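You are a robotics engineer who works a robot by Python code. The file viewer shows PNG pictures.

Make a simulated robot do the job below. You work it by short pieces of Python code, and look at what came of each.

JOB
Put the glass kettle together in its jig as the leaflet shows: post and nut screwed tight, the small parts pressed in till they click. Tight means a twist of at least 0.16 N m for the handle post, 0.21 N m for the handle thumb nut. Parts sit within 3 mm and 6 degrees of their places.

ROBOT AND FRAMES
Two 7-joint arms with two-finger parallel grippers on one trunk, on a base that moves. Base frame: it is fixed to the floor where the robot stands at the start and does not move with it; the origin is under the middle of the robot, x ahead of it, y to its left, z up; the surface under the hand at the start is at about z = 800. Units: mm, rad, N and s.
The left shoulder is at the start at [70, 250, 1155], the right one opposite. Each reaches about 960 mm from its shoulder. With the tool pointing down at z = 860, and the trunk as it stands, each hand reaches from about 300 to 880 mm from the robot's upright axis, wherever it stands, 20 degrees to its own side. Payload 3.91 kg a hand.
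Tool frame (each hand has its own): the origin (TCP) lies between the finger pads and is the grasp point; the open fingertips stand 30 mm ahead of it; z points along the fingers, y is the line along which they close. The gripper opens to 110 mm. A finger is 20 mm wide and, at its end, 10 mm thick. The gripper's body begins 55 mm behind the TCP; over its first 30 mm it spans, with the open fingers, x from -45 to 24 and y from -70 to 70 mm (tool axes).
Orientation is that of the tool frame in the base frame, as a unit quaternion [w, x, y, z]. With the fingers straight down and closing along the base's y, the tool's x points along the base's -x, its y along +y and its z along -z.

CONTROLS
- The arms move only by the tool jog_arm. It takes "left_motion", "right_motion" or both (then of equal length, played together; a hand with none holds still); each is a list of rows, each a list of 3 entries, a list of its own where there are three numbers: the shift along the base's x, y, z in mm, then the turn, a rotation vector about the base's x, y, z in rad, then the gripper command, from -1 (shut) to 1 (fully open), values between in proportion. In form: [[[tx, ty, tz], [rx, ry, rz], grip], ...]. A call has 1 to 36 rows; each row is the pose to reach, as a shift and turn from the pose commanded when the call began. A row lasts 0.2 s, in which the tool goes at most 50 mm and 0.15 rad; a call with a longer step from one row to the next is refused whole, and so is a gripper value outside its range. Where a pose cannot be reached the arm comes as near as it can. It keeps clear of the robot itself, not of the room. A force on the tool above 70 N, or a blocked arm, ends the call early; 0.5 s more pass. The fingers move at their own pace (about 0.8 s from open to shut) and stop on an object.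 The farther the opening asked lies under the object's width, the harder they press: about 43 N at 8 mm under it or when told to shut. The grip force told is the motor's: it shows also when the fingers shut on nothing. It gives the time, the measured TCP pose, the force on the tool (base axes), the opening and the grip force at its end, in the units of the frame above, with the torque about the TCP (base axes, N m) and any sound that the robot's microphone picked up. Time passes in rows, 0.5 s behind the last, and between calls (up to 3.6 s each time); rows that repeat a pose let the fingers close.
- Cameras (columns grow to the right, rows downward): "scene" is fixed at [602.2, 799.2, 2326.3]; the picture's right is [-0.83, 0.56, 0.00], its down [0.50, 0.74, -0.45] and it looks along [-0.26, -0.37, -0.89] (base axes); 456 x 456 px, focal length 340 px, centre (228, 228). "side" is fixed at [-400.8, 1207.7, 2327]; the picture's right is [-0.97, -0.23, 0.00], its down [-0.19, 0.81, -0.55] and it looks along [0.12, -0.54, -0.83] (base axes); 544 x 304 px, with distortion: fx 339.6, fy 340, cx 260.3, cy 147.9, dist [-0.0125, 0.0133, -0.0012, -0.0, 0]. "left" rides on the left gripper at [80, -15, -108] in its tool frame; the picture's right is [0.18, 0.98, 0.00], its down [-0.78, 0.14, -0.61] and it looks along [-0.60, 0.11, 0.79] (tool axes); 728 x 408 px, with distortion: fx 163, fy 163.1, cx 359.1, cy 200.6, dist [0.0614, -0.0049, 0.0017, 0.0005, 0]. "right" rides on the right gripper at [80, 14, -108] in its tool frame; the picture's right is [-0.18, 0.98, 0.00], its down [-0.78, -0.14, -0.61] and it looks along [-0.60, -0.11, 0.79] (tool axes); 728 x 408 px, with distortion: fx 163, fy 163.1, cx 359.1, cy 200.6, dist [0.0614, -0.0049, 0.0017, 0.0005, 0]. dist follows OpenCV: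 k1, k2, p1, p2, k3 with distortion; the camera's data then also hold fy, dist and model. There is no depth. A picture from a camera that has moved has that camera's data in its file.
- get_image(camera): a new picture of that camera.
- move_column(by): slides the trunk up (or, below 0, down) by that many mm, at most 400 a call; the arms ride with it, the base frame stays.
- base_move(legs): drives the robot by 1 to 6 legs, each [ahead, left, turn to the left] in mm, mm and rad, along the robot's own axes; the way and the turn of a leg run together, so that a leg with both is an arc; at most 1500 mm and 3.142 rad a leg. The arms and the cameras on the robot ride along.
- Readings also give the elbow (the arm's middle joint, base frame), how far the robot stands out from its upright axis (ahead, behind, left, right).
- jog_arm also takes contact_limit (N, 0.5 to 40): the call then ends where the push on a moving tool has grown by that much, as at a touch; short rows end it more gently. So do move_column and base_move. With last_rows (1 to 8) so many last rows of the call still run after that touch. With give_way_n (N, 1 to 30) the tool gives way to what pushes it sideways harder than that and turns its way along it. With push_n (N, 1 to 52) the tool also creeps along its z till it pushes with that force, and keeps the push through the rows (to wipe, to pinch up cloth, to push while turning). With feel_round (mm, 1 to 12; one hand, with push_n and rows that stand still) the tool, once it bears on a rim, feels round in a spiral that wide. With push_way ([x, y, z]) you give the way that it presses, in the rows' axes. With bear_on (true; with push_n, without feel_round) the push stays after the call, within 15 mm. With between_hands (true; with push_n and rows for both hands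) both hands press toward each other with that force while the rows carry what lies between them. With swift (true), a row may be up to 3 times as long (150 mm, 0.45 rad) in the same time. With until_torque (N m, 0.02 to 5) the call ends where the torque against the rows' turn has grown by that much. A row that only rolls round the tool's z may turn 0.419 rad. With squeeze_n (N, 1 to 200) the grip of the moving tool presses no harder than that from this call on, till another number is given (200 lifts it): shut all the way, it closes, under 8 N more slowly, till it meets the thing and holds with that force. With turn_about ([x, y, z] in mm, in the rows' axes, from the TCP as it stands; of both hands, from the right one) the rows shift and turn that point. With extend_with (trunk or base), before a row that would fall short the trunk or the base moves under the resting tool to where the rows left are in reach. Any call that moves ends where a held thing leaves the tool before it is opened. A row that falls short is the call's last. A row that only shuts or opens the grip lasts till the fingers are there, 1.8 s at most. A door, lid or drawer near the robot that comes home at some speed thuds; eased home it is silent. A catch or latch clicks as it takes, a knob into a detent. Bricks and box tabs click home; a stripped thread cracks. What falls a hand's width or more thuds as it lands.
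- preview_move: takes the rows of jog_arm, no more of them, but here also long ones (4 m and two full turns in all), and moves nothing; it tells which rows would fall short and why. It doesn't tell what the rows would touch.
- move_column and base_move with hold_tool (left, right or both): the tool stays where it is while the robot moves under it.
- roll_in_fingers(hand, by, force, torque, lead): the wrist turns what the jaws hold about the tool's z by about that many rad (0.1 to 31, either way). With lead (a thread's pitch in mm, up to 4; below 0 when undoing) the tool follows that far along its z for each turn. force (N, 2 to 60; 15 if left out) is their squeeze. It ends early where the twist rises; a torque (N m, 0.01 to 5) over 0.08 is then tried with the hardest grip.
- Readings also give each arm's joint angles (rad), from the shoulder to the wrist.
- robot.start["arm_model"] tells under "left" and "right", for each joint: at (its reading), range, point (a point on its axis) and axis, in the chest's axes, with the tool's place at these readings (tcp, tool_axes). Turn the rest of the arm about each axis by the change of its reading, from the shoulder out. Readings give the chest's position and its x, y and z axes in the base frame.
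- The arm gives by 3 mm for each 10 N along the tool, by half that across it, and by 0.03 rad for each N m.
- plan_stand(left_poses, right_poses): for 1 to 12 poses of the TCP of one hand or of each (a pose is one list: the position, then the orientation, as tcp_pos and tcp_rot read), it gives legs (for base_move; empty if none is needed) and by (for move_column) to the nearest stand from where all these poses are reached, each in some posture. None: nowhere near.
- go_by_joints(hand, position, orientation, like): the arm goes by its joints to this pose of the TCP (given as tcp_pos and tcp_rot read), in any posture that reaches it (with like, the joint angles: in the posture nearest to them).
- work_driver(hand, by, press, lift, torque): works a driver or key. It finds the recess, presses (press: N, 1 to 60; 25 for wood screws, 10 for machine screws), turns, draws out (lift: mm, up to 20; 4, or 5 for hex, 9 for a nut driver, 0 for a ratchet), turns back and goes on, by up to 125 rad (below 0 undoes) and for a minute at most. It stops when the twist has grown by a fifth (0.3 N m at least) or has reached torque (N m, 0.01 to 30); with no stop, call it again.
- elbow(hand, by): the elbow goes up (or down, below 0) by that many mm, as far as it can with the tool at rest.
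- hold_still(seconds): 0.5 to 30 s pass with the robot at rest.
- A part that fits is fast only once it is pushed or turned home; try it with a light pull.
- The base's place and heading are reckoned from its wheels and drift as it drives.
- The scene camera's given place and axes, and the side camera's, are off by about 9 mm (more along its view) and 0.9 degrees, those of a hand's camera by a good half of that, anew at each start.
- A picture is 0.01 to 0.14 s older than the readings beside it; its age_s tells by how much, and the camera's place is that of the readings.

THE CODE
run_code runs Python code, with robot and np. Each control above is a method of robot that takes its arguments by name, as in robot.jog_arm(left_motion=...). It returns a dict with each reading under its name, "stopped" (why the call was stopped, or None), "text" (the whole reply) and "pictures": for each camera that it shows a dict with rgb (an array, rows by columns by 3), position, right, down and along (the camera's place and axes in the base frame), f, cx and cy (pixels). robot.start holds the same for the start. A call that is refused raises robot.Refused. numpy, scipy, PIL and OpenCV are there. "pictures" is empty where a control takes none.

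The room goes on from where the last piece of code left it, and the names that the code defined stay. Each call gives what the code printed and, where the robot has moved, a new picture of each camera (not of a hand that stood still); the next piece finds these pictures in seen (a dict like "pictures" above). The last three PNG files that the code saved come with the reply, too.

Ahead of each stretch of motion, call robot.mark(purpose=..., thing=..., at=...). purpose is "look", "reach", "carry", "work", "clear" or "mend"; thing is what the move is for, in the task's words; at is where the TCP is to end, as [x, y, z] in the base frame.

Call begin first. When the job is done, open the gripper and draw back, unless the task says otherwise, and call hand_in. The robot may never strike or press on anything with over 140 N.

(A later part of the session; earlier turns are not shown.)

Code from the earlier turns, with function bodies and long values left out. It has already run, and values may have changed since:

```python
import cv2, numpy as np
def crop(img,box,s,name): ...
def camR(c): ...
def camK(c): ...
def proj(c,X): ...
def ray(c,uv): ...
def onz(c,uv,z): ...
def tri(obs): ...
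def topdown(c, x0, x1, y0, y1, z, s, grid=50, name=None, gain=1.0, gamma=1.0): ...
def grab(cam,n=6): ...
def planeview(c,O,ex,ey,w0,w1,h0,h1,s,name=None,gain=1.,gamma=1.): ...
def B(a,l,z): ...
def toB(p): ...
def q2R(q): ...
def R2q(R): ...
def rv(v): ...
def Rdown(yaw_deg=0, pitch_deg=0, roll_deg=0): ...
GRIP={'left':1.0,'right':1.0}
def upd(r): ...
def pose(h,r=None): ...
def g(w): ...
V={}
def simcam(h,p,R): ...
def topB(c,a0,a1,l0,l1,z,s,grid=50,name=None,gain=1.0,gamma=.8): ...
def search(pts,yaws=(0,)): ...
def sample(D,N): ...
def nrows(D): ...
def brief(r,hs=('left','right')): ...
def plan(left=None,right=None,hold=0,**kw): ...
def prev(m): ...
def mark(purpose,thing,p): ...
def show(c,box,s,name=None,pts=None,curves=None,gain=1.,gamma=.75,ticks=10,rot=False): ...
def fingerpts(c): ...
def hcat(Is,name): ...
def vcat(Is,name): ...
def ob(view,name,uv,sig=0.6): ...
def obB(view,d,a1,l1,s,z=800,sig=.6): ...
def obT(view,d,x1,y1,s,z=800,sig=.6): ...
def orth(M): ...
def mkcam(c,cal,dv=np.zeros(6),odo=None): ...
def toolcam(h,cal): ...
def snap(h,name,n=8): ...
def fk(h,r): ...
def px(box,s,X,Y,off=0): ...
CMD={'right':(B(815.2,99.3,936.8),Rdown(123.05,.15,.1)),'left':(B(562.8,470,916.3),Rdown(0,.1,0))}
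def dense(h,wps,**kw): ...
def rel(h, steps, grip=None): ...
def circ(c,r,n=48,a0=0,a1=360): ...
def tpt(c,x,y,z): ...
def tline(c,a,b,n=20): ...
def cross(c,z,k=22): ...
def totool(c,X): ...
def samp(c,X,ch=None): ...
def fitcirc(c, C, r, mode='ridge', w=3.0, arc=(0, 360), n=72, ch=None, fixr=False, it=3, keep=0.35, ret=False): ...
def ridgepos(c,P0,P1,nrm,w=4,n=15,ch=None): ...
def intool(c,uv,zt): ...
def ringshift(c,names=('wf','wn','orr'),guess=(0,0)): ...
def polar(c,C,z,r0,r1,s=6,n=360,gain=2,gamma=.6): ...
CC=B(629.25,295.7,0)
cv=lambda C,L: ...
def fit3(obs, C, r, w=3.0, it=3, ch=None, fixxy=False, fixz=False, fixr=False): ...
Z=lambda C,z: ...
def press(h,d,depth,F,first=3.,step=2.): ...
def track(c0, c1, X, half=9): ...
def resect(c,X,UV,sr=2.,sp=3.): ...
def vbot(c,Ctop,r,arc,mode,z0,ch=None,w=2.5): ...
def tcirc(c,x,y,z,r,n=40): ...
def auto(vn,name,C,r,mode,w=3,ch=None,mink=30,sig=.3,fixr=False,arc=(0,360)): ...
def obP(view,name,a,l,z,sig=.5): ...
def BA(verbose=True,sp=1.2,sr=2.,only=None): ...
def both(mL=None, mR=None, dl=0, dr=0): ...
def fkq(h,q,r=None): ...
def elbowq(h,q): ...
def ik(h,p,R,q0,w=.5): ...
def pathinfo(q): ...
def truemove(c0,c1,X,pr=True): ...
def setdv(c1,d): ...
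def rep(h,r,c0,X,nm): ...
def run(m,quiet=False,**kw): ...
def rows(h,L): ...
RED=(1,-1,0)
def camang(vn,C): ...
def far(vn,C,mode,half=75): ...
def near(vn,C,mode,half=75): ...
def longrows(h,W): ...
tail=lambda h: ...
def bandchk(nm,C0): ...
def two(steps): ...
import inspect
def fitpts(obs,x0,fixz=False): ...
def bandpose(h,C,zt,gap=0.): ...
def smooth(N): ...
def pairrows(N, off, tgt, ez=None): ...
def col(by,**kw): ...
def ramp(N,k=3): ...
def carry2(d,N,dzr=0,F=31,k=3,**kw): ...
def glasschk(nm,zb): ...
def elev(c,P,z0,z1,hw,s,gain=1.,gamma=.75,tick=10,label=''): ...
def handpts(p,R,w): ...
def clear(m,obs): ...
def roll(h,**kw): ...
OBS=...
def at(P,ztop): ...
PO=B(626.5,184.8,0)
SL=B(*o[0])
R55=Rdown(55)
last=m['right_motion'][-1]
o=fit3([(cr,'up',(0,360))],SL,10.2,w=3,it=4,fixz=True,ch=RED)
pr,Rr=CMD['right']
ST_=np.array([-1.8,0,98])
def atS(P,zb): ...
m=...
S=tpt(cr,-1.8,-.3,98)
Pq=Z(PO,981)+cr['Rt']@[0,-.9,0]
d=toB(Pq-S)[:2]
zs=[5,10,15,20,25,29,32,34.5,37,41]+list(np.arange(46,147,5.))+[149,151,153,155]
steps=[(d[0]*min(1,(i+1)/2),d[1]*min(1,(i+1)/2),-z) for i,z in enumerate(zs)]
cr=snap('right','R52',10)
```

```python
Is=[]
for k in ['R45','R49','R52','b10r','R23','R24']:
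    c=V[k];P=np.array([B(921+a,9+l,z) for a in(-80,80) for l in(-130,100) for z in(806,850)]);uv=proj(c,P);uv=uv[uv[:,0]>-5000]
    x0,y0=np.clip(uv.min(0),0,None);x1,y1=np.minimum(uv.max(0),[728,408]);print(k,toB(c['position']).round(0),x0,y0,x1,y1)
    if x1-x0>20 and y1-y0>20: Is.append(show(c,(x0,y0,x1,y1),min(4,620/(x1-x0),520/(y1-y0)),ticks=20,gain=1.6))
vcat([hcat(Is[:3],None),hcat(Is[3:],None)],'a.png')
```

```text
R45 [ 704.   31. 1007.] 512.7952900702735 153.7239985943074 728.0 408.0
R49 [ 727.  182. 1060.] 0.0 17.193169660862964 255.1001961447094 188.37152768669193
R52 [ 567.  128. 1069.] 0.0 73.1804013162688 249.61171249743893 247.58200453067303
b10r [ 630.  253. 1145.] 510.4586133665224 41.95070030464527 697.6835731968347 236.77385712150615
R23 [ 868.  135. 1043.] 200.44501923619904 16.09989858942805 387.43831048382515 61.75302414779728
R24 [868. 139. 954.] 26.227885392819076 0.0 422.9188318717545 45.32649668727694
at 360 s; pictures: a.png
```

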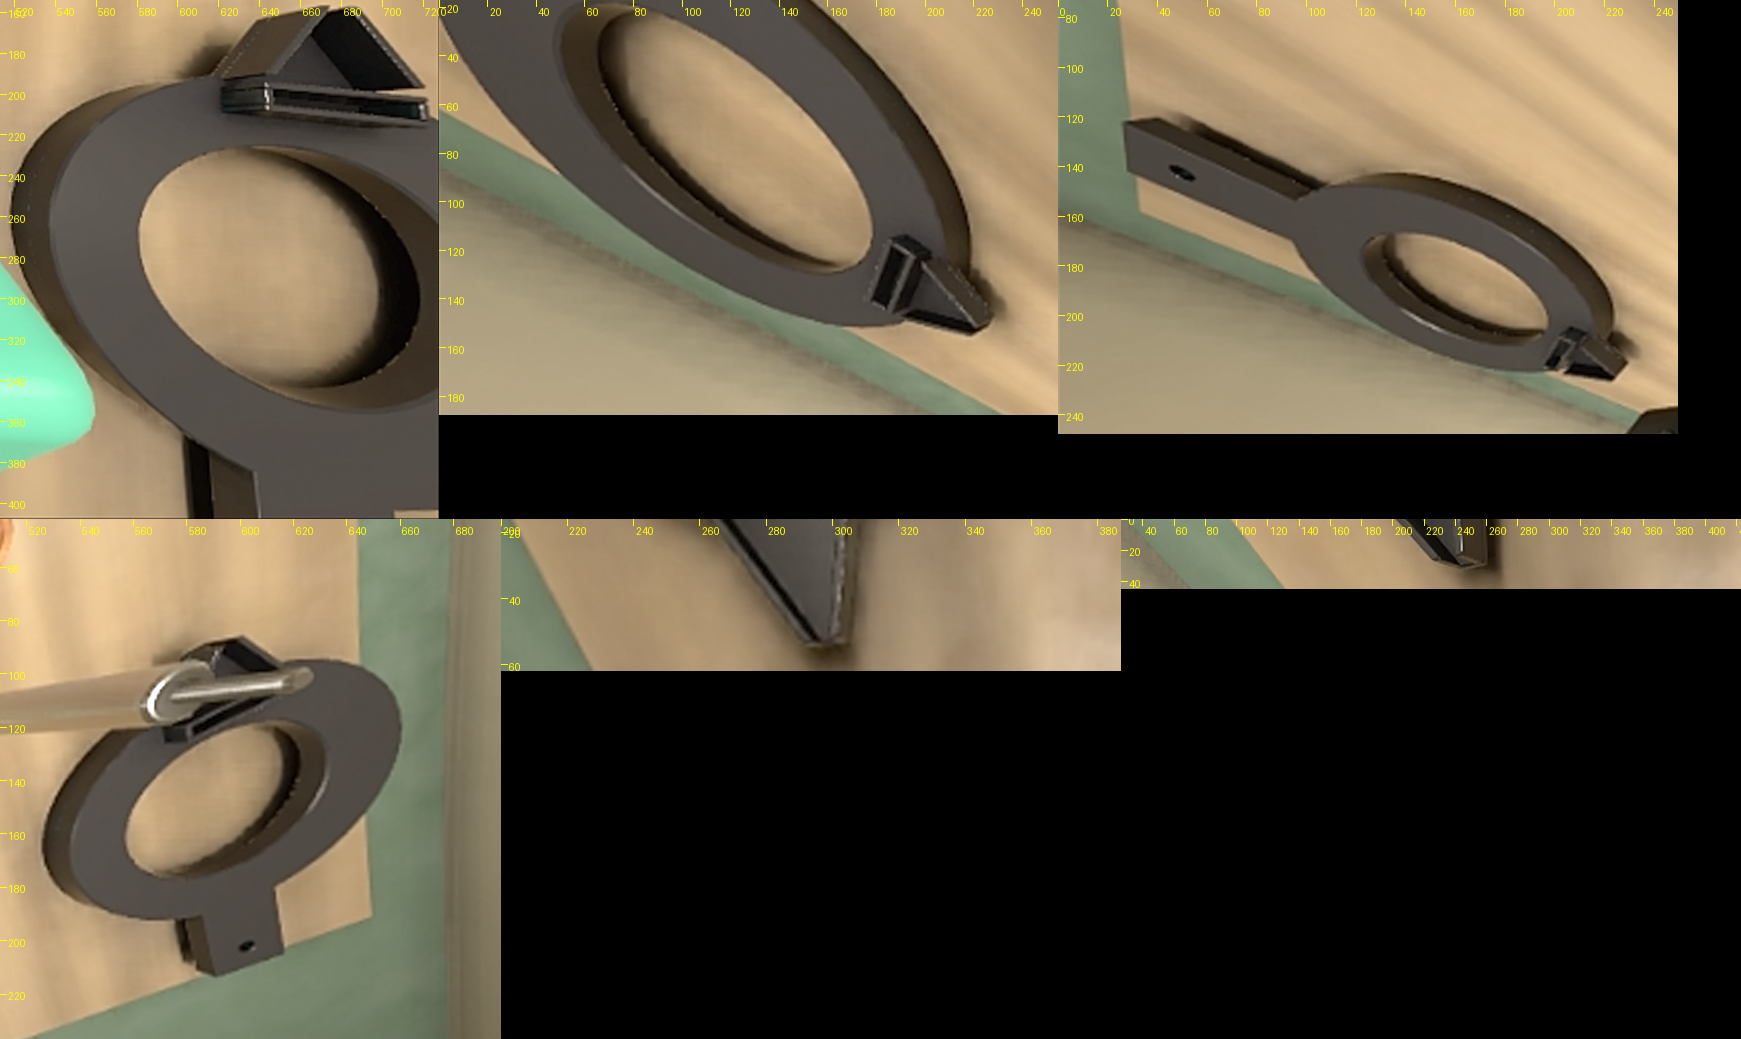

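```python
def tb(k,z): return topB(V[k],830,1010,-130,125,z,2.4,grid=20,gain=1.5)
K=B(921,9,828)
for k in['R45','R49','R52','b10r','R51']:
    print(k,fit3([(k,'dn',(130,230))],K,45,w=5,it=3,fixz=True,fixr=True))
print(fit3([('R45','dn',(130,250)),('R49','dn',(100,220)),('R52','dn',(130,250)),('b10r','dn',(100,200))],K,45,w=5,it=4))
hs=[('R52',(50.2,141.8)),('b10r',(602.3,201.7))]
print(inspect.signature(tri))
vcat([hcat([tb('R45',828),tb('R49',828),tb('R52',828)],None),hcat([tb('b10r',828),tb('R51',828),tb('R47',828)],None)],'a.png')
```

```text
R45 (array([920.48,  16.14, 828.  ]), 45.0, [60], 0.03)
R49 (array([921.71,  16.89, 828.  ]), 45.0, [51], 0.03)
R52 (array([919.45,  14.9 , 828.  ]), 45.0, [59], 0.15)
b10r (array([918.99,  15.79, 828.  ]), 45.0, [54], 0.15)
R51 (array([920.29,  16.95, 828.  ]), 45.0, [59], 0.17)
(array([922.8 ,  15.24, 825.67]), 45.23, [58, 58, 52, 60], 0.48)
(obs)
at 360 s; pictures: a.png
```

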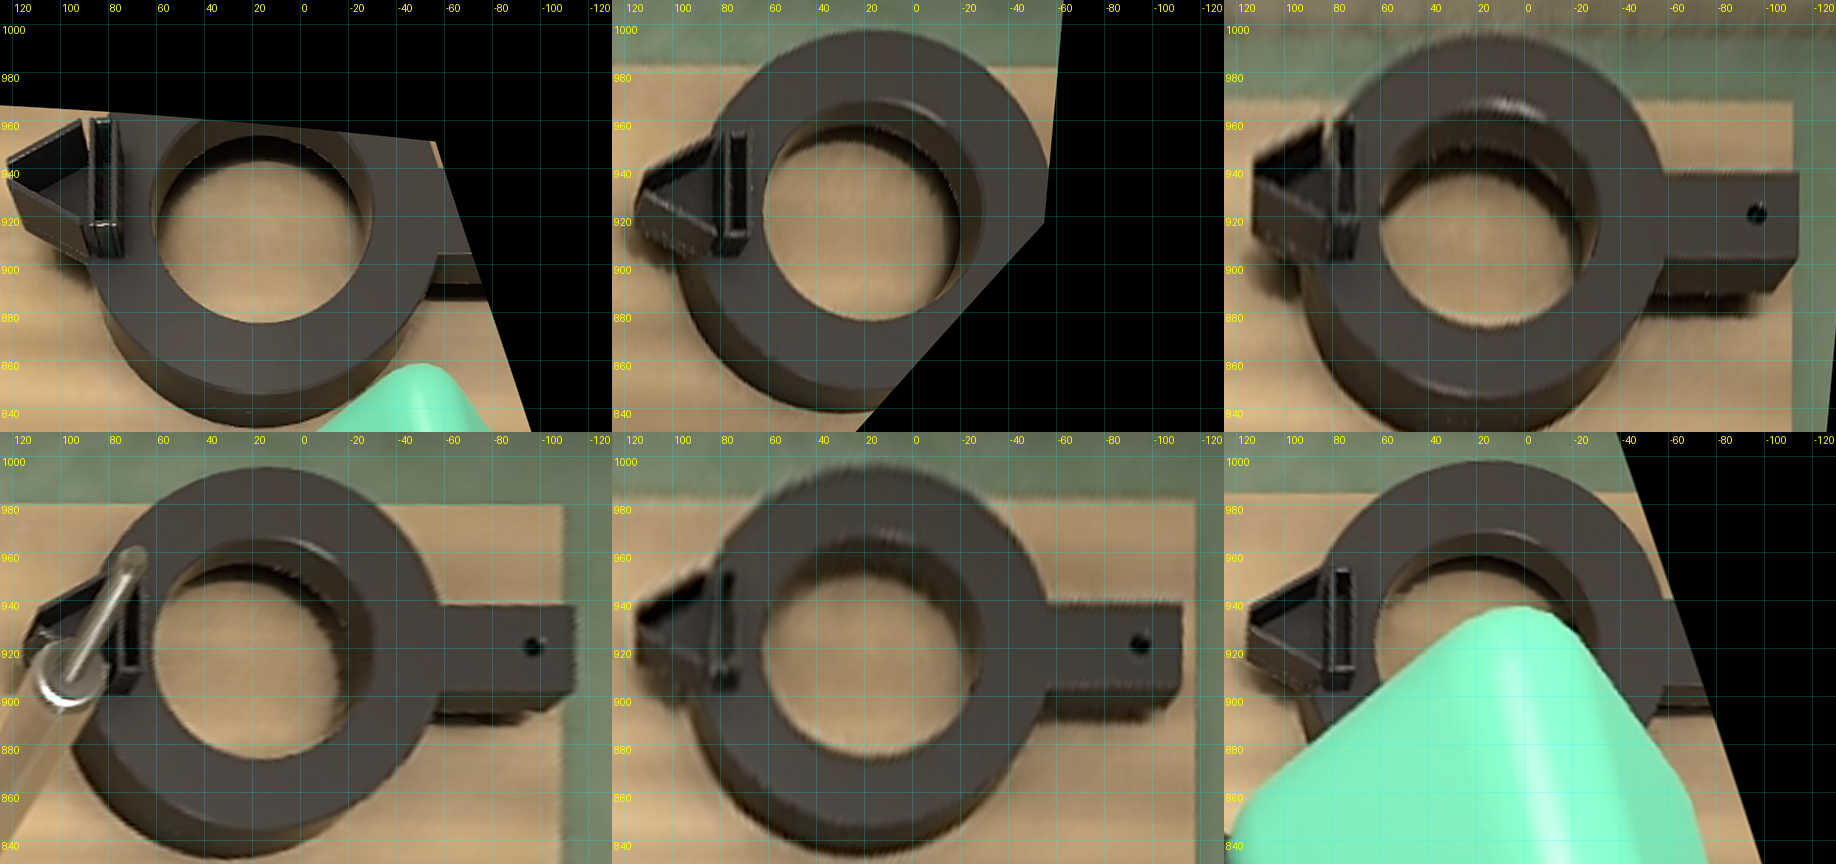

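```python
c=V['L48'];print(fit3([(c,'up',(0,360))],tpt(c,-1,0,23.1),10,w=2.5,it=3,fixz=True,ch=RED))
o=fit3([(c,'ridge',(0,360))],tpt(c,-1,0,23.1),11.55,w=3,it=3,fixz=True,fixr=True,ch=RED);print(o,totool(c,B(*o[0])).round(1))
K=B(922,15.5,826.5);R70=Rdown(70);PO=B(627,184,0)
pr,Rr=CMD['right'];pl,Rl=CMD['left']
mo=rows('right',[(0,0,0,g(35)),(0,0,0,g(40))]);GRIP['right']=g(40)
mR=plan(right=[(pr+[0,0,90],Rr,g(42),28),(B(780,95,1040),Rdown(62),g(50),45),(Z(K,930),R70,g(54),42),(Z(K,892),R70,g(54),20)],blend=[18,50,25])
mR['right_motion']=mo['right_motion']+mR['right_motion']
FL=np.array([-1.5,0,23.1]);RL=Rdown(44.9,-.5)
def atL(P,ztop): return Z(P,ztop)-RL@FL
mL=plan(left=[(B(623,470,1010),RL,-1,38),(atL(B(625,380,0),1036),RL,-1,42),(atL(PO,1036),RL,-1,35),(atL(PO,1030),RL,-1,6)],blend=[40,30,4])
m=both(mL,mR,dl=3)
clear(m,OBS)
for a,b in zip(m['left_motion'],m['right_motion']): print(int(np.linalg.norm(pl+a[0]-pr-b[0])),end=' ')
m2={'right_motion':mR['right_motion']+[[(Z(K,846)-pr).tolist(),mR['right_motion'][-1][1],0]]}
print(robot.preview_move(**m2)['text'],robot.preview_move(**m)['text'])
```

```text
(array([621.82, 521.92, 880.39]), 12.58, [20], 0.16)
(array([618.53, 522.54, 880.39]), 11.55, [12], 0.23) [ 0.7  2.8 23.1]
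left glass [78, 78, 78, 70, 68, 61, 69, 44, 37, 43, 44, 44, 44, 44, 44, 40, 38]
left post [244, 244, 244, 235, 220, 205, 181, 150, 139, 133, 108, 78, 46, 45, 45, 41, 39]
left stud [250, 250, 250, 241, 226, 211, 187, 155, 142, 112, 107, 81, 52, 19, 19, 15, 13]
right glass [19, 18, 20, 20, 21, 34, 55, 83, 112, 129, 162, 194, 226, 259, 268, 268, 268]
right post [8, 10, 11, 11, 16, 35, 32, 62, 98, 130, 164, 197, 230, 262, 271, 271, 271]
right stud [8, 8, 17, 17, 17, 9, 31, 66, 95, 136, 170, 203, 236, 268, 277, 277, 277]
right collar [205, 205, 205, 207, 218, 202, 164, 160, 156, 143, 122, 99, 76, 52, 30, 15, 8]
344 344 346 340 324 316 314 311 312 318 325 337 353 372 372 374 376 every row is in reach every row is in reach
at 360 s; pictures: scene, side
```

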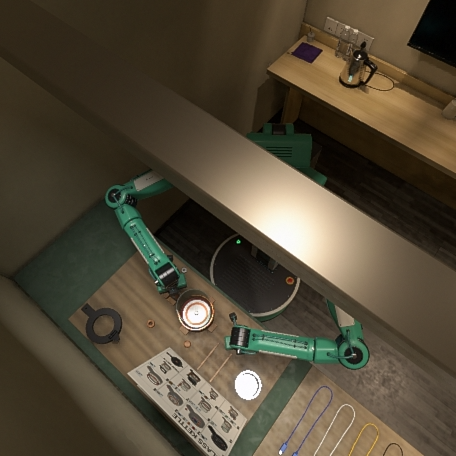

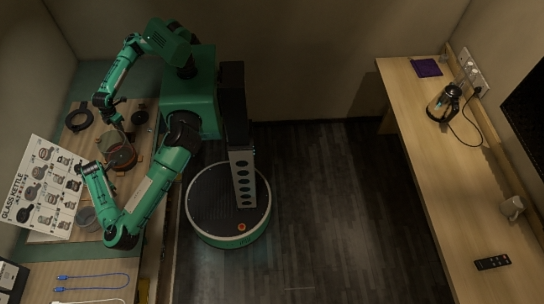

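```python
mR=plan(right=[(pr+[0,0,104],Rr,g(42),28),(B(780,95,1045),Rdown(62),g(50),45),(Z(K,930),R70,g(54),42),(Z(K,894),R70,g(54),20)],blend=[14,50,25])
mR['right_motion']=mo['right_motion']+mR['right_motion']
m=both(mL,mR,dl=3)
mark('carry','brass ferrule',atL(PO,978))
r=run(m);cl=snap('left','L49',10);cr=snap('right','R53',10)
hcat([show(cl,(325,135,395,215),8,ticks=10,gain=1.4,curves=[circ(tpt(cl,*FL),11.55),circ(Z(PO,981),7),circ(Z(PO,962.5),15)],pts=[Z(PO,1007)]),topB(cr,830,1010,-130,125,826.5,3.4,grid=20,gain=1.5)],'a.png')
```

```text
left B [ 625.4  185.5 1053.4] ypr [44.93 -0.49  0.29] F [0.2 0.3 0.3] M [-0.02 -0.02 -0.02] w 25.8 42.6 q [1.262, 0.091, -1.372, 1.658, 1.279, -1.756, 2.3] elb [ 581.  551. 1182.]
right B [921.8  17.  893.3] ypr [69.8   0.17 -0.16] F [ 0.  -0.2  1.2] M [-0.02  0.03 -0.02] w 53.9 0.0 q [1.241, 0.283, -1.403, 0.562, 1.337, -1.333, -0.946] elb [ 567.  -60. 1174.]
t: 364.6 | left joints allow a turn about the tool's z of: [5.236, -0.698] | right joints allow a turn about the tool's z of: [4.014, -1.92] | stopped: None | chest z 1298.7
at 365 s; pictures: scene, right, left, side, a.png
```

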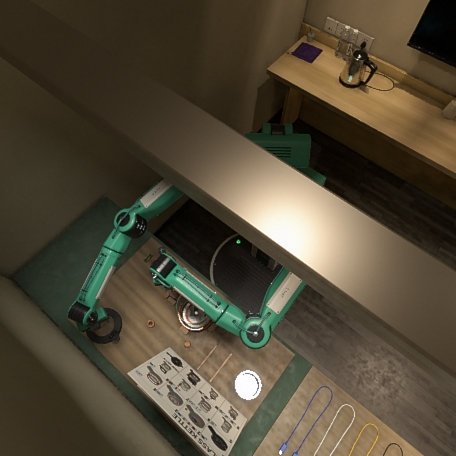

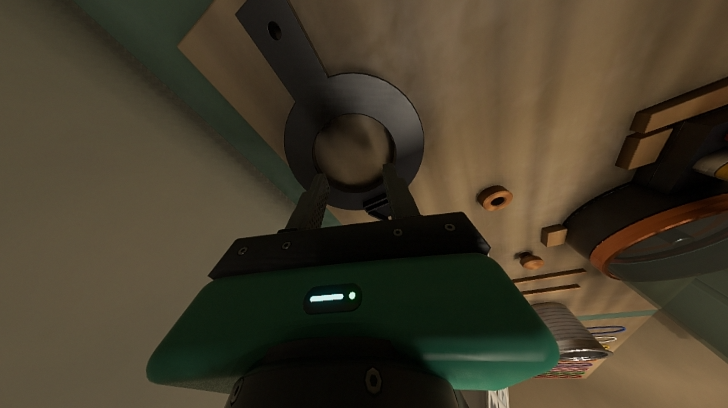

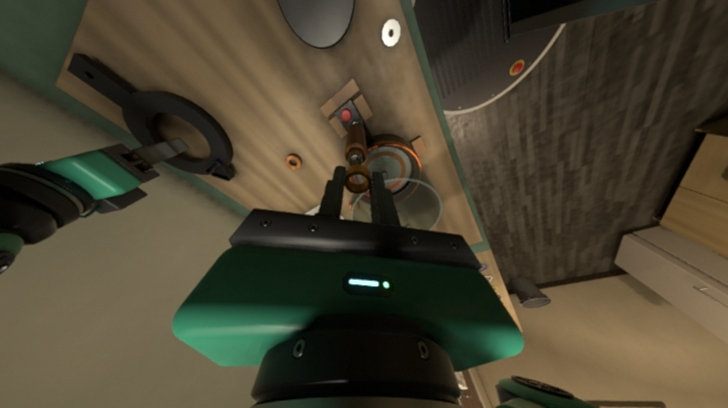

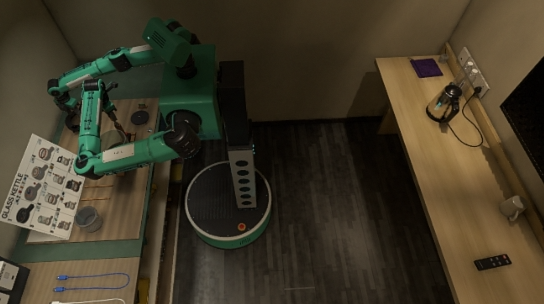

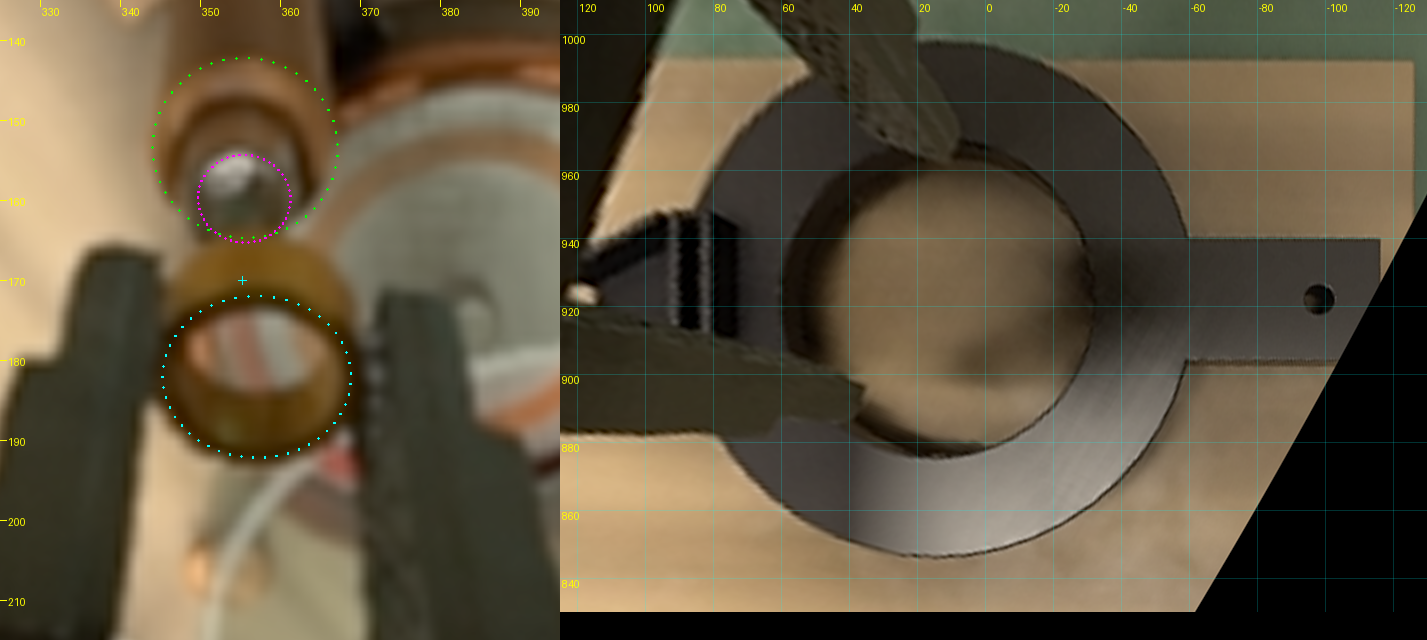

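```python
o=fit3([(cr,'up',(140,300))],K,45,w=4,it=3,fixz=True);print(o)
o1=fit3([(cr,'abs',(170,255)),(cr,'abs',(285,360))],K,75,w=4,it=3,fixz=True);print(o1)
o2=fit3([(cr,'up',(0,360))],B(922,-98,826.5),4.3,w=2.5,it=3,fixz=True);print(o2)
K=B(*o1[0]);assert np.linalg.norm(toB(K)[:2]-[922,15])<2
S=tpt(cl,-1.3,0,38);Pq=Z(PO,981)+cl['Rt']@[0,-.3,0];d=toB(Pq-S)[:2];print(toB(S).round(1),d.round(2),toB(CMD['left'][0]-pose('left')[0]).round(2))
zs=[4,9,14,19,24,28,31,33.5,36,39,43,47,50,52,54,56,58]
mL=rel('left',[(d[0]*min(1,(i+1)/2),d[1]*min(1,(i+1)/2),-z) for i,z in enumerate(zs)])
dr=toB(Z(K,846.3)-CMD['right'][0]);s=np.r_[ramp(12,2),np.ones(5)]
mR=rel('right',[(dr[0]*min(1,x*3),dr[1]*min(1,x*3),dr[2]*x) for x in s])
r=run({**mL,**mR},contact_limit=5)
cl=snap('left','L50',8);cr=snap('right','R54',8);print('ferrule bottom',toB(tpt(cl,-1.3,0,38)).round(1))
```

```text
(array([922.76,  14.6 , 826.5 ]), 47.66, [31], 0.02)
(array([922.77,  14.32, 826.5 ]), 75.68, [55, 60], 0.14)
(array([921.98, -98.07, 826.5 ]), 4.53, [60], 0.08)
[ 626.   186.3 1015.4] [ 1.23 -2.53] [ 0.42 -1.57 -0.19]
left B [ 626.6  181.1 1001.6] ypr [44.93 -0.49  0.29] F [-0.6  1.3 -0.1] M [-0.04  0.03  0.  ] w 25.8 42.4 q [1.197, 0.087, -1.422, 1.614, 1.206, -1.689, 2.267] elb [ 573.  547. 1155.]
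right B [924.6  15.7 846.2] ypr [69.8   0.17 -0.16] F [0.6 0.2 0.2] M [-0.03 -0.   -0.01] w 53.9 0.1 q [1.204, 0.126, -1.363, 0.225, 1.333, -1.244, -1.126] elb [5.710e+02 1.000e+00 1.162e+03]
t: 368.4 | left joints allow a turn about the tool's z of: [5.236, -0.873] | right joints allow a turn about the tool's z of: [4.189, -1.745] | stopped in row 16 (left hand): the force on the tool changed by as much as was asked; the commanded pose now lies on the row's line, as far along as the tool got | stopped: stopped in row 16 (left hand): the force on the tool changed by as much as was asked; the commanded pose now lies on the row's line, as far along as the tool got | chest z 1298.8
ferrule bottom [627.1 181.9 963.6]
at 368 s; pictures: scene, right, left, side
```

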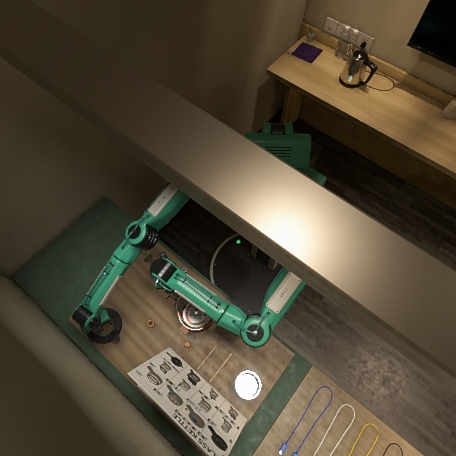

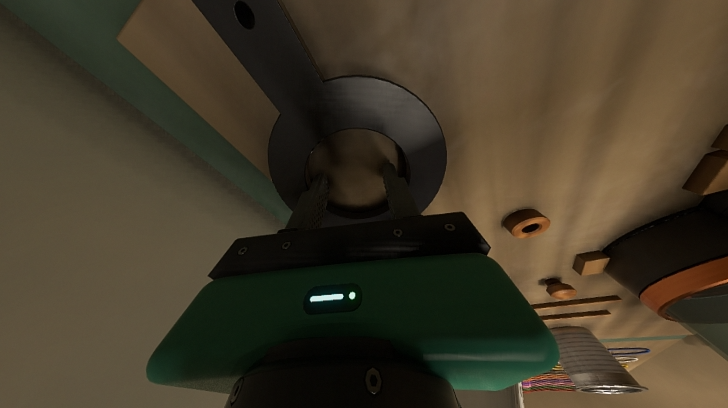

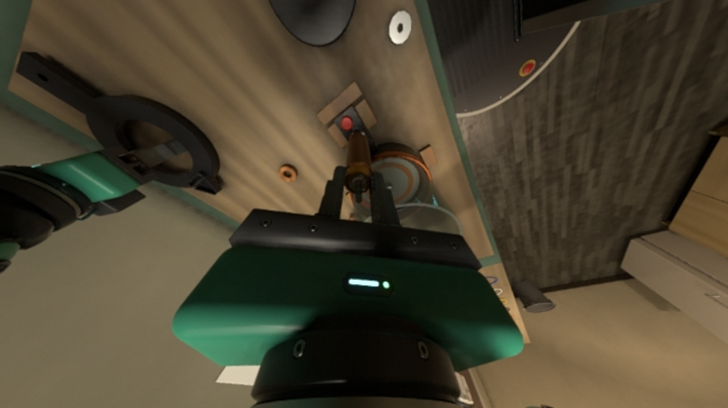

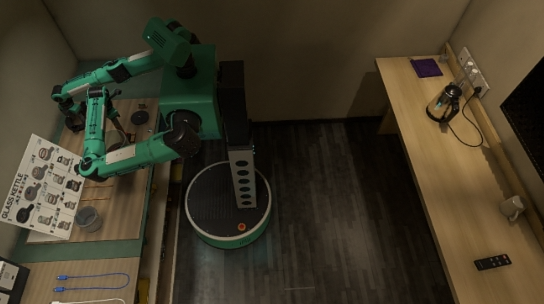

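```python
pl,Rl=CMD['left'];BK=B(714.5,640,891.5)
mo=rows('left',[(0,0,0,g(31)),(0,0,0,g(35))]);GRIP['left']=g(35)
mL=plan(left=[(pl+[0,0,58],Rl,g(36),22),(B(660,420,1055),Rdown(45),g(42),45),(Z(BK,1000),Rdown(45),g(44),42),(Z(BK,955),Rdown(45),g(44),20)],blend=[12,50,25])
mL['left_motion']=mo['left_motion']+mL['left_motion']
dr=toB(Z(K,846.3)-pose('right')[0]);print(dr)
mR=rows('right',[(dr[0]*.5,dr[1]*.5,0,g(w)) for w in(58,62,65,68,72,76,80)])
m=both(mL,mR);clear(m,OBS)
mark('reach','black collar',pose('right')[0])
r=run(m);cl=snap('left','L51',10);cr=snap('right','R55',10)
o1=fit3([(cr,'abs',(170,255)),(cr,'abs',(285,360))],K,75.5,w=4,it=3,fixz=True);print(o1,totool(cr,B(*o1[0])).round(2))
o2=fit3([(cr,'up',(0,360))],B(922,-98,826.5),4.5,w=3,it=3,fixz=True);print(o2,totool(cr,B(*o2[0])).round(2))
hcat([show(cr,(190,0,470,230),3.4,ticks=20,gain=1.6,curves=[circ(B(*o1[0]),o1[1]),circ(B(*o2[0]),o2[1])]),show(cl,(270,90,450,230),4,ticks=20,gain=1.2,curves=[circ(BK,51)])],'a.png')
```

```text
[-1.83345271 -1.35371139  0.1       ]
left glass [19, 19, 20, 20, 41, 43, 42, 41, 41, 39, 59, 95, 117, 133, 147, 184, 189, 189, 189]
left post [5, 7, 7, 20, 41, 44, 54, 94, 130, 160, 163, 199, 239, 278, 318, 355, 360, 360, 360]
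left stud [11, 13, 13, 13, 16, 20, 58, 98, 123, 143, 166, 205, 245, 284, 324, 361, 366, 366, 366]
left basket [347, 347, 347, 347, 345, 302, 258, 219, 208, 167, 128, 114, 104, 94, 85, 70, 51, 36, 29]
right collar [-36, -36, -36, -36, -36, -36, -36, -36, -36, -36, -36, -36, -36, -36, -36, -36, -36, -36, -36]
left B [716.4 640.5 954.8] ypr [ 4.483e+01 -4.000e-02  1.600e-01] F [1.  0.1 0.7] M [-0.01 -0.03  0.03] w 43.4 0.1 q [1.072, 0.981, -1.281, 1.681, 1.285, -1.468, 1.463] elb [ 417.  855. 1192.]
right B [922.1  13.  846.3] ypr [69.8   0.09 -0.24] F [-0.6  0.8 -1.5] M [0.02 0.   0.  ] w 72.9 0.1 q [1.196, 0.178, -1.374, 0.326, 1.328, -1.255, -1.075] elb [ 567.  -21. 1157.]
t: 373.5 | left joints allow a turn about the tool's z of: [4.363, -1.571] | right joints allow a turn about the tool's z of: [4.014, -1.92] | stopped: None | chest z 1298.4
(array([923.26,  13.86, 826.5 ]), 76.67, [56, 52], 0.26) [-1.23 -0.71 19.81]
(array([ 921.88, -100.06,  826.5 ]), 4.5, [60], 0.01) [106.16 -38.76  19.79]
at 376 s; pictures: scene, right, left, side, a.png
```

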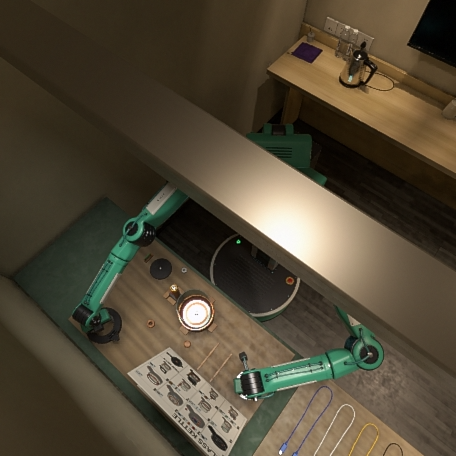

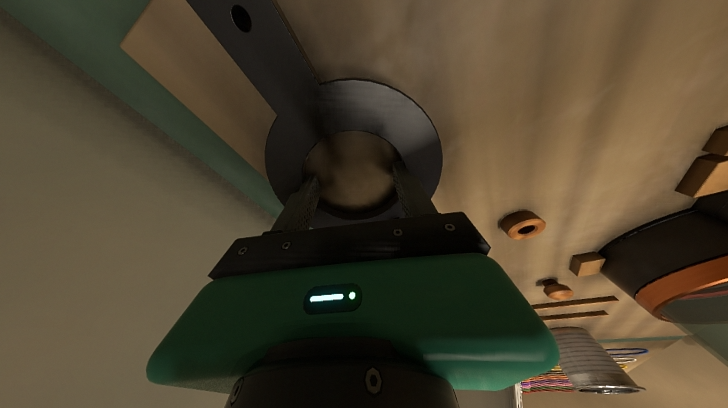

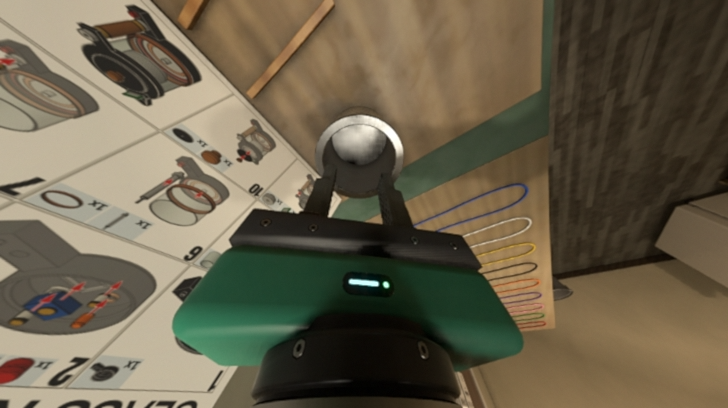

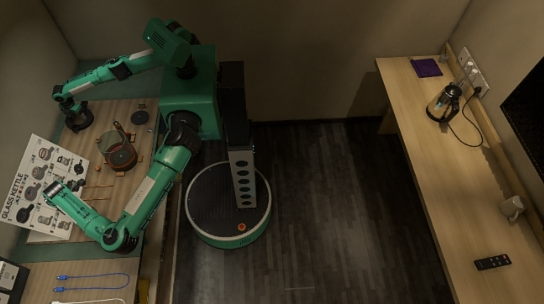

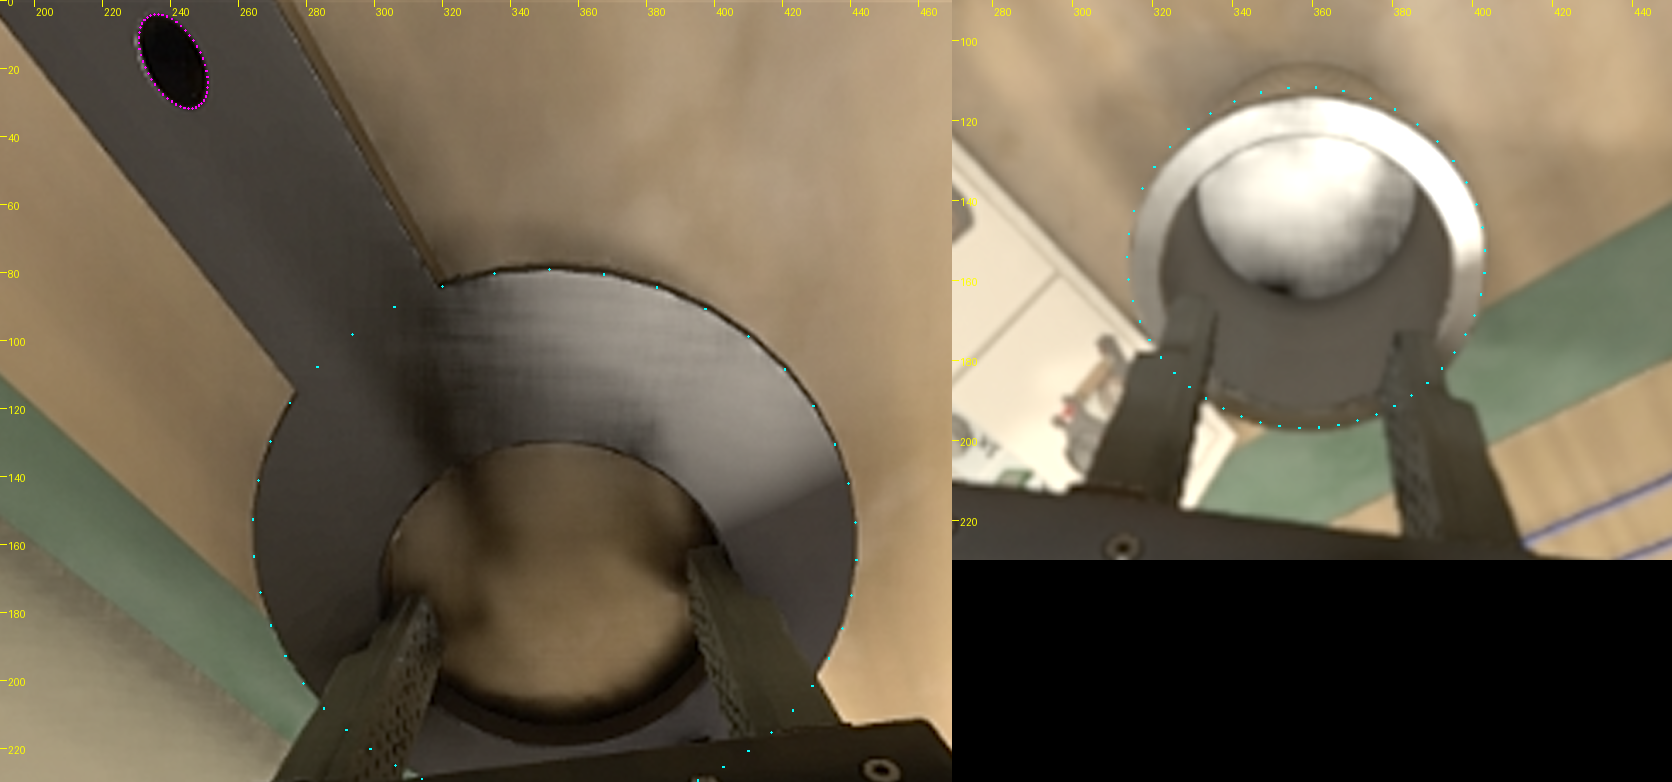

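```python
mark('carry','black collar',Z(CC,1013))
r=run(rows('right',[(0,0,0,g(86)),(0,0,3,g(86)),(0,0,9,g(86)),(0,0,17,g(86)),(0,0,25,g(86)),(0,0,28,g(86)),(0,0,28,g(86)),(0,0,28,g(86))]))
print([l for l in r['text'].split('\n') if 'mean' in l])
cr=snap('right','R56',10)
def collarfit(c):
    zt=tpt(c,0,0,17.7)[2]
    o1=fit3([(c,'abs',(170,255)),(c,'abs',(285,360))],tpt(c,0,0,17.7),75.4,w=3,it=3,fixz=True);o2=fit3([(c,'up',(0,360))],tpt(c,105.7,-38,17.7),4.45,w=3,it=3,fixz=True)
    print(o1,totool(c,B(*o1[0])).round(2),'\n',o2,totool(c,B(*o2[0])).round(2),'dist',np.linalg.norm(o1[0][:2]-o2[0][:2]).round(2));return B(*o1[0]),B(*o2[0])
collarfit(V['R55']);collarfit(cr)
o=fit3([(cl,'dn',(170,290))],BK,50.5,w=4,it=3,fixz=True);print('flange',o)
o=fit3([(cl,'up',(130,175)),(cl,'up',(280,340))],BK,42,w=3,it=3,fixz=True);print('inner',o)
```

```text
right B [920.6  12.6 874.4] ypr [69.8   0.08 -0.08] F [-1.1 -0.7 -1.9] M [0.02 0.04 0.  ] w 74.5 0.0 q [1.213, 0.262, -1.372, 0.504, 1.311, -1.314, -0.983] elb [ 562.  -52. 1169.]
t: 382.7 | right joints allow a turn about the tool's z of: [4.014, -1.92] | stopped: None | chest z 1298.4
['left_mean force: [-0.3, -0.15, 0.13]', 'right_mean force: [0.07, 0.4, -1.59]']
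(array([922.47,  12.76, 828.6 ]), 75.44, [56, 52], 0.21) [ 0.07 -0.36 17.7 ] 
 (array([921.16, -99.31, 828.59]), 4.42, [60], 0.0) [105.7  -37.84  17.7 ] dist 112.08
(array([920.77,  12.25, 856.7 ]), 75.33, [55, 52], 0.28) [ 0.33 -0.23 17.7 ] 
 (array([919.58, -99.48, 856.6 ]), 4.48, [47], 0.01) [105.6 -37.7  17.7] dist 111.74
flange (array([715.33, 642.22, 891.5 ]), 50.9, [56], 0.01)
inner (array([715.63, 642.09, 891.5 ]), 42.88, [27, 57], 0.1)
at 384 s; pictures: scene, right, side
```

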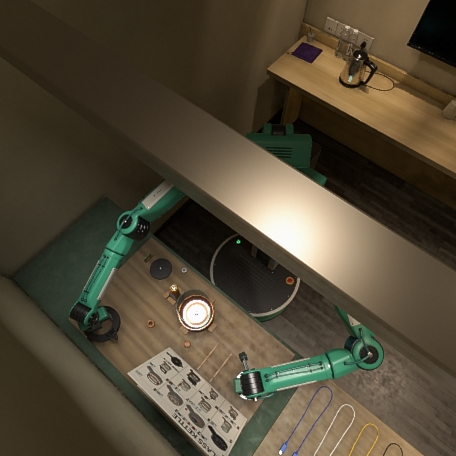

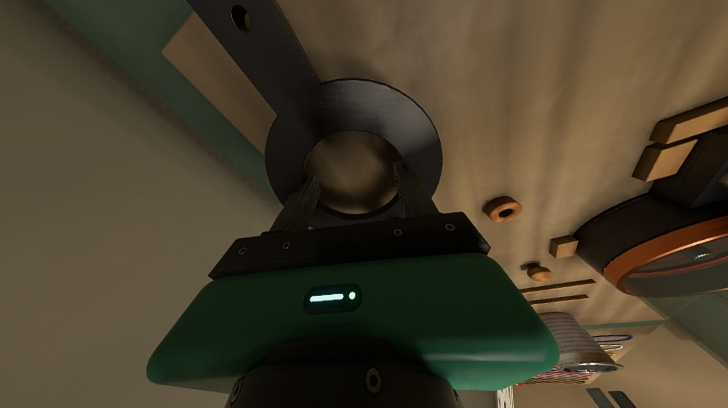

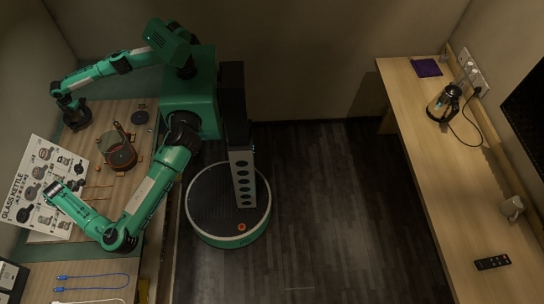

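```python
pr,Rr=CMD['right'];KC=B(630,295.3,0)
m=plan(right=[(B(890,45,990),Rr,g(86),30),(B(780,175,1058),Rr,g(86),36),(Z(KC,1052)+B(55,-8,0),Rr,g(86),30),(Z(KC,1050)+B(30,0,0),Rr,g(86),10)],blend=[50,50,15])
for a in m['right_motion']: print(toB(pr+a[0]).round(0),end=' ')
r=run(m);cr=snap('right','R57',10)
Cc,Hc=collarfit(cr)
show(cr,(190,0,470,230),4,name='a.png',ticks=20,gain=1.4,curves=[circ(Z(KC,981.5),67.5),circ(Z(PO,981),7)],pts=[Z(PO,1007)])
```

```text
[918.  18. 890.] [911.  26. 917.] [903.  33. 945.] [893.  43. 971.] [877.  60. 994.] [ 857.   84. 1010.] [ 835.  109. 1024.] [ 814.  135. 1037.] [ 792.  161. 1049.] [ 771.  185. 1055.] [ 752.  208. 1056.] [ 733.  231. 1055.] [ 714.  253. 1054.] [ 694.  276. 1053.] [ 680.  288. 1052.] [ 670.  292. 1051.] [ 663.  294. 1050.] [ 660.  295. 1050.] right B [ 658.1  295.5 1051.8] ypr [69.8   0.09 -0.24] F [-0.4 -0.4 -2.4] M [ 0.01 -0.01  0.  ] w 74.5 0.1 q [1.293, 0.293, -1.386, 1.74, 1.318, -1.712, 0.178] elb [ 571.  -63. 1196.]
t: 389.6 | right joints allow a turn about the tool's z of: [2.967, -3.142] | stopped: None | chest z 1298.5
(array([ 658.14,  294.71, 1034.1 ]), 75.3, [47, 50], 0.11) [ 0.71 -0.25 17.7 ] 
 (array([ 10248.49, -10497.05,   1034.09]), 14351.85, [7], 0.04) [  6816.2  -12727.55     60.14] dist 14437.34
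at 391 s; pictures: scene, right, side, a.png
```

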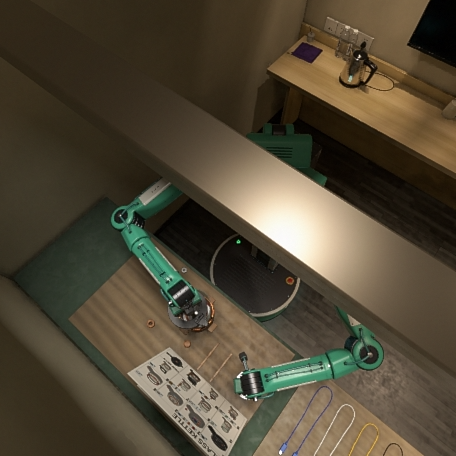

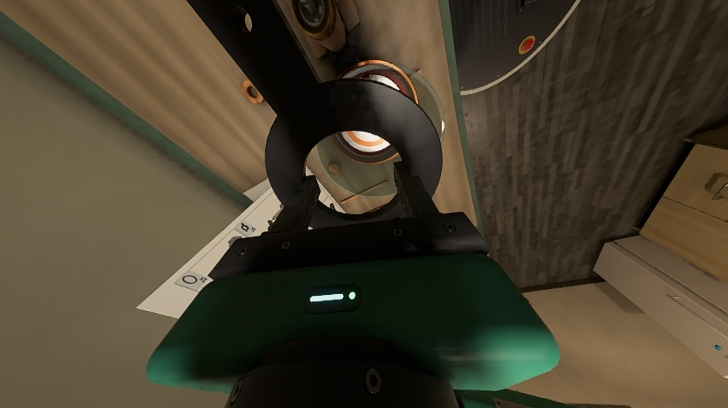

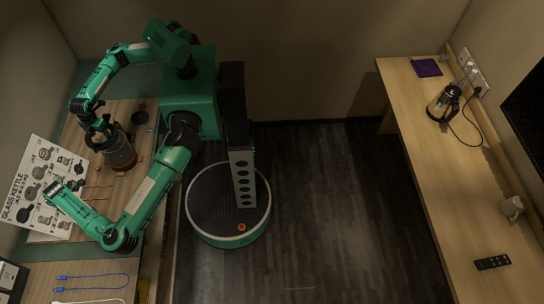

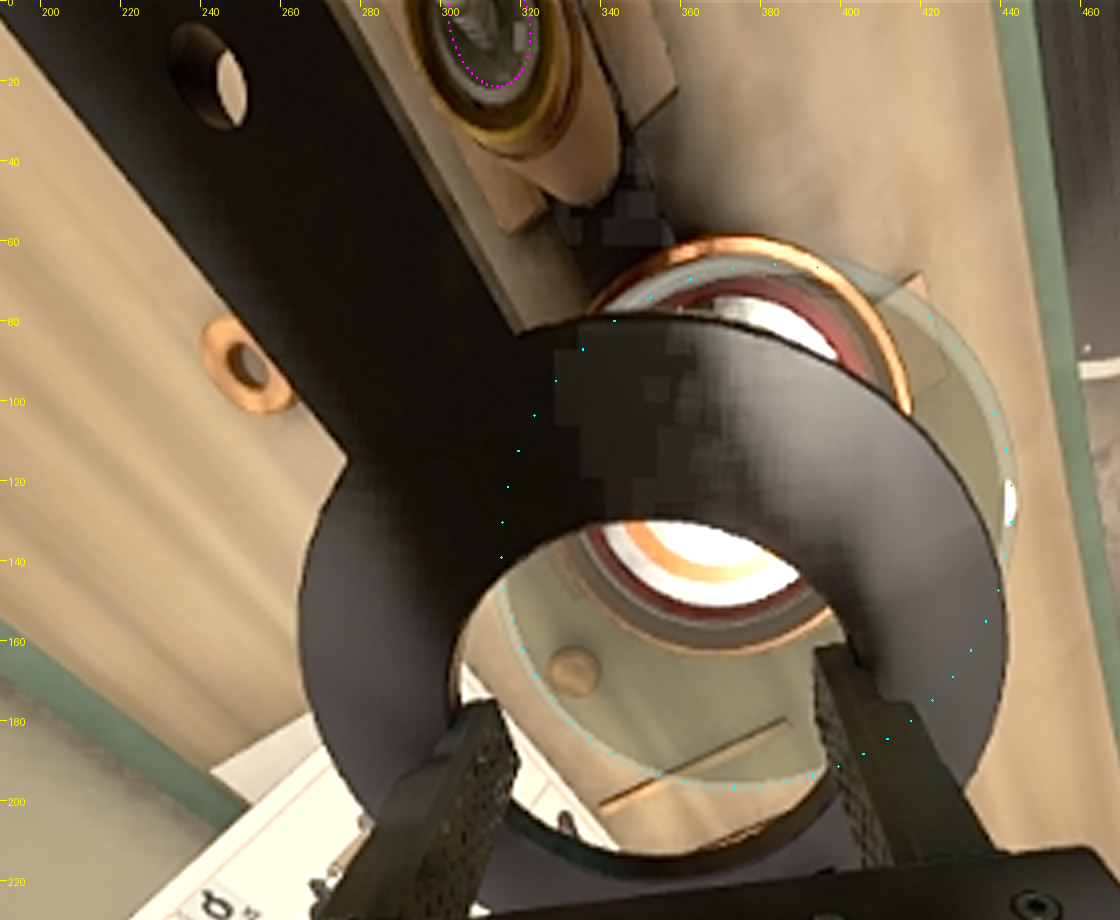

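```python
c=cr
G=fit3([(c,'ridge',(165,235)),(c,'ridge',(0,110))],Z(KC,981.5),67.5,w=4,it=4,fixr=True);print('glass',G)
G2=fit3([(c,'ridge',(165,235)),(c,'ridge',(0,110))],Z(KC,981.5),67.5,w=4,it=4,fixz=True);print('glass',G2)
P1=fit3([(c,'dn',(0,180))],Z(PO,979.5),9,w=2,it=3,fixz=True);print('shaft',P1)
P2=fit3([(c,'ridge',(0,180))],Z(PO,978.5),11.6,w=2,it=3,fixz=True,ch=RED);print('ferrule',P2)
hcat([show(c,(222,0,262,40),12,ticks=10,gain=4,curves=[tcirc(c,105.6,-37.7,17.7,4.45)]),show(V['R56'],(222,0,262,40),12,ticks=10,gain=3,curves=[tcirc(V['R56'],105.6,-37.7,17.7,4.45)]),show(c,(285,0,340,45),11,ticks=10,gain=2,curves=[circ(B(*P1[0]),P1[1]),circ(B(*P2[0]),P2[1])])],'a.png')
```

```text
glass (array([630.66, 295.08, 981.68]), 67.5, [15, 28], 0.15)
glass (array([630.67, 295.15, 981.5 ]), 67.56, [15, 28], 0.15)
shaft (array([627.7 , 182.89, 979.5 ]), 9.35, [59], 0.06)
ferrule (array([628.24, 182.39, 978.5 ]), 14.01, [54], 0.11)
at 391 s; pictures: a.png
```

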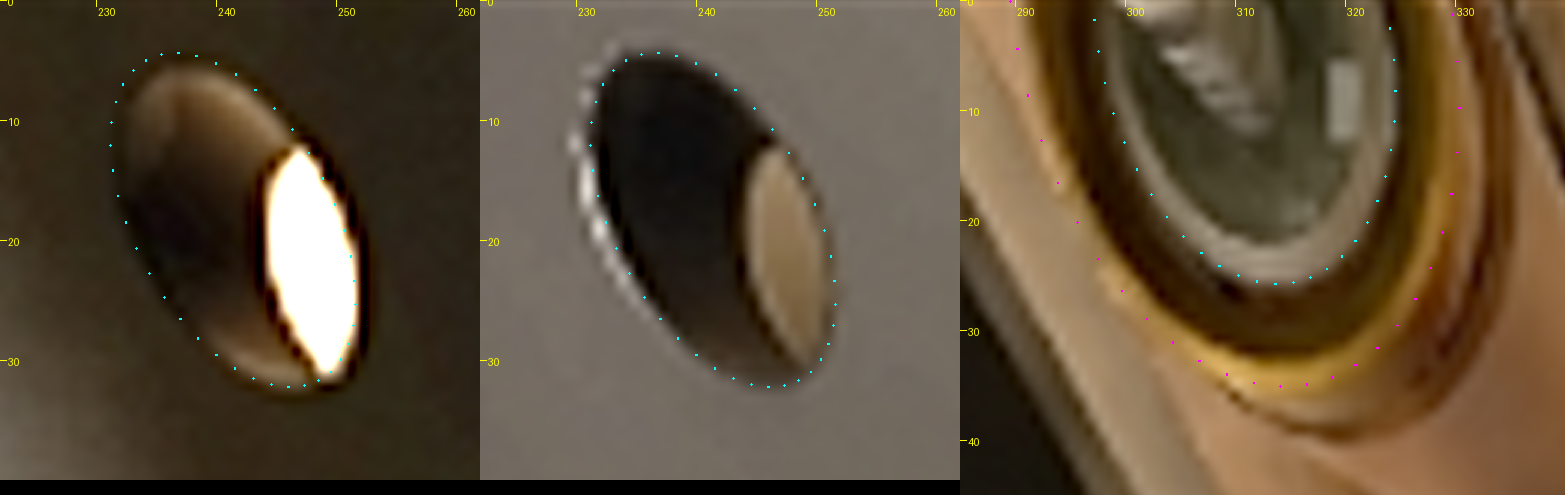

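```python
Gc=B(*G[0]);Pc=B(627.7,183.1,981)
CT=np.array([.6,-.25,17.7]);HT=np.array([105.5,-37.6,18.5])
c0=tpt(c,*CT);h0=tpt(c,*HT)
a0=np.arctan2(*(h0-c0)[[1,0]]);a1=np.arctan2(*(Pc-Gc)[[1,0]]);da=a1-a0;print(toB(c0).round(1),toB(h0).round(1),np.degrees(da))
pm,Rm=pose('right');Rn=rv([0,0,da])@Rm
tp=Z((Gc+Pc)/2,0)-Z(Rn@((CT+HT)/2),0);tp[2]=1044;print(toB(tp))
m=plan(right=[(Z(tp,1050)+B(3,0,0),Rn,g(86),9),(tp,Rn,g(86),3)],blend=2)
r=run(m);cr=snap('right','R58',10);c=cr
print('hole',toB(tpt(c,*HT)).round(1),'centre',toB(tpt(c,*CT)).round(1))
G=fit3([(c,'ridge',(20,150))],Z(Gc,981.5),67.5,w=3,it=4,fixz=True,fixr=True);print('glass',G)
Hh=fit3([(c,'dn',(0,360))],B(630,295.6,838),60,w=4,it=3,fixz=True,fixr=True);print('heater',Hh,fit3([('R57','dn',(0,130))],B(630,295.6,838),60,w=4,it=3,fixz=True,fixr=True))
show(cr,(190,0,470,230),3.5,name='a.png',ticks=20,gain=1.6,curves=[circ(B(*G[0]),67.5),circ(Z(Pc,981),9),circ(Z(Pc,862),15)],pts=[Z(Pc,1007)])
```

```text
[ 658.2  294.8 1034.1] [ 657.   183.5 1033.3] -0.9099231714191958
[ 630.55493668  295.39628105 1044.        ]
right B [ 629.8  295.6 1043.5] ypr [68.74 -0.    0.  ] F [-0.3  0.2 -2.4] M [ 0.02 -0.02  0.02] w 74.5 0.1 q [1.267, 0.307, -1.393, 1.824, 1.304, -1.719, 0.265] elb [ 569.  -67. 1187.]
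t: 394.4 | right joints allow a turn about the tool's z of: [2.793, -3.316] | stopped: None | chest z 1298.5
hole [ 626.5  183.6 1025. ] centre [ 629.8  294.9 1025.8]
glass (array([631.19, 294.85, 981.5 ]), 67.5, [23], 0.13)
heater (array([630.55, 295.21, 838.  ]), 60.0, [24], 0.13) (array([630.57, 295.09, 838.  ]), 60.0, [47], 0.12)
at 395 s; pictures: scene, right, side, a.png
```

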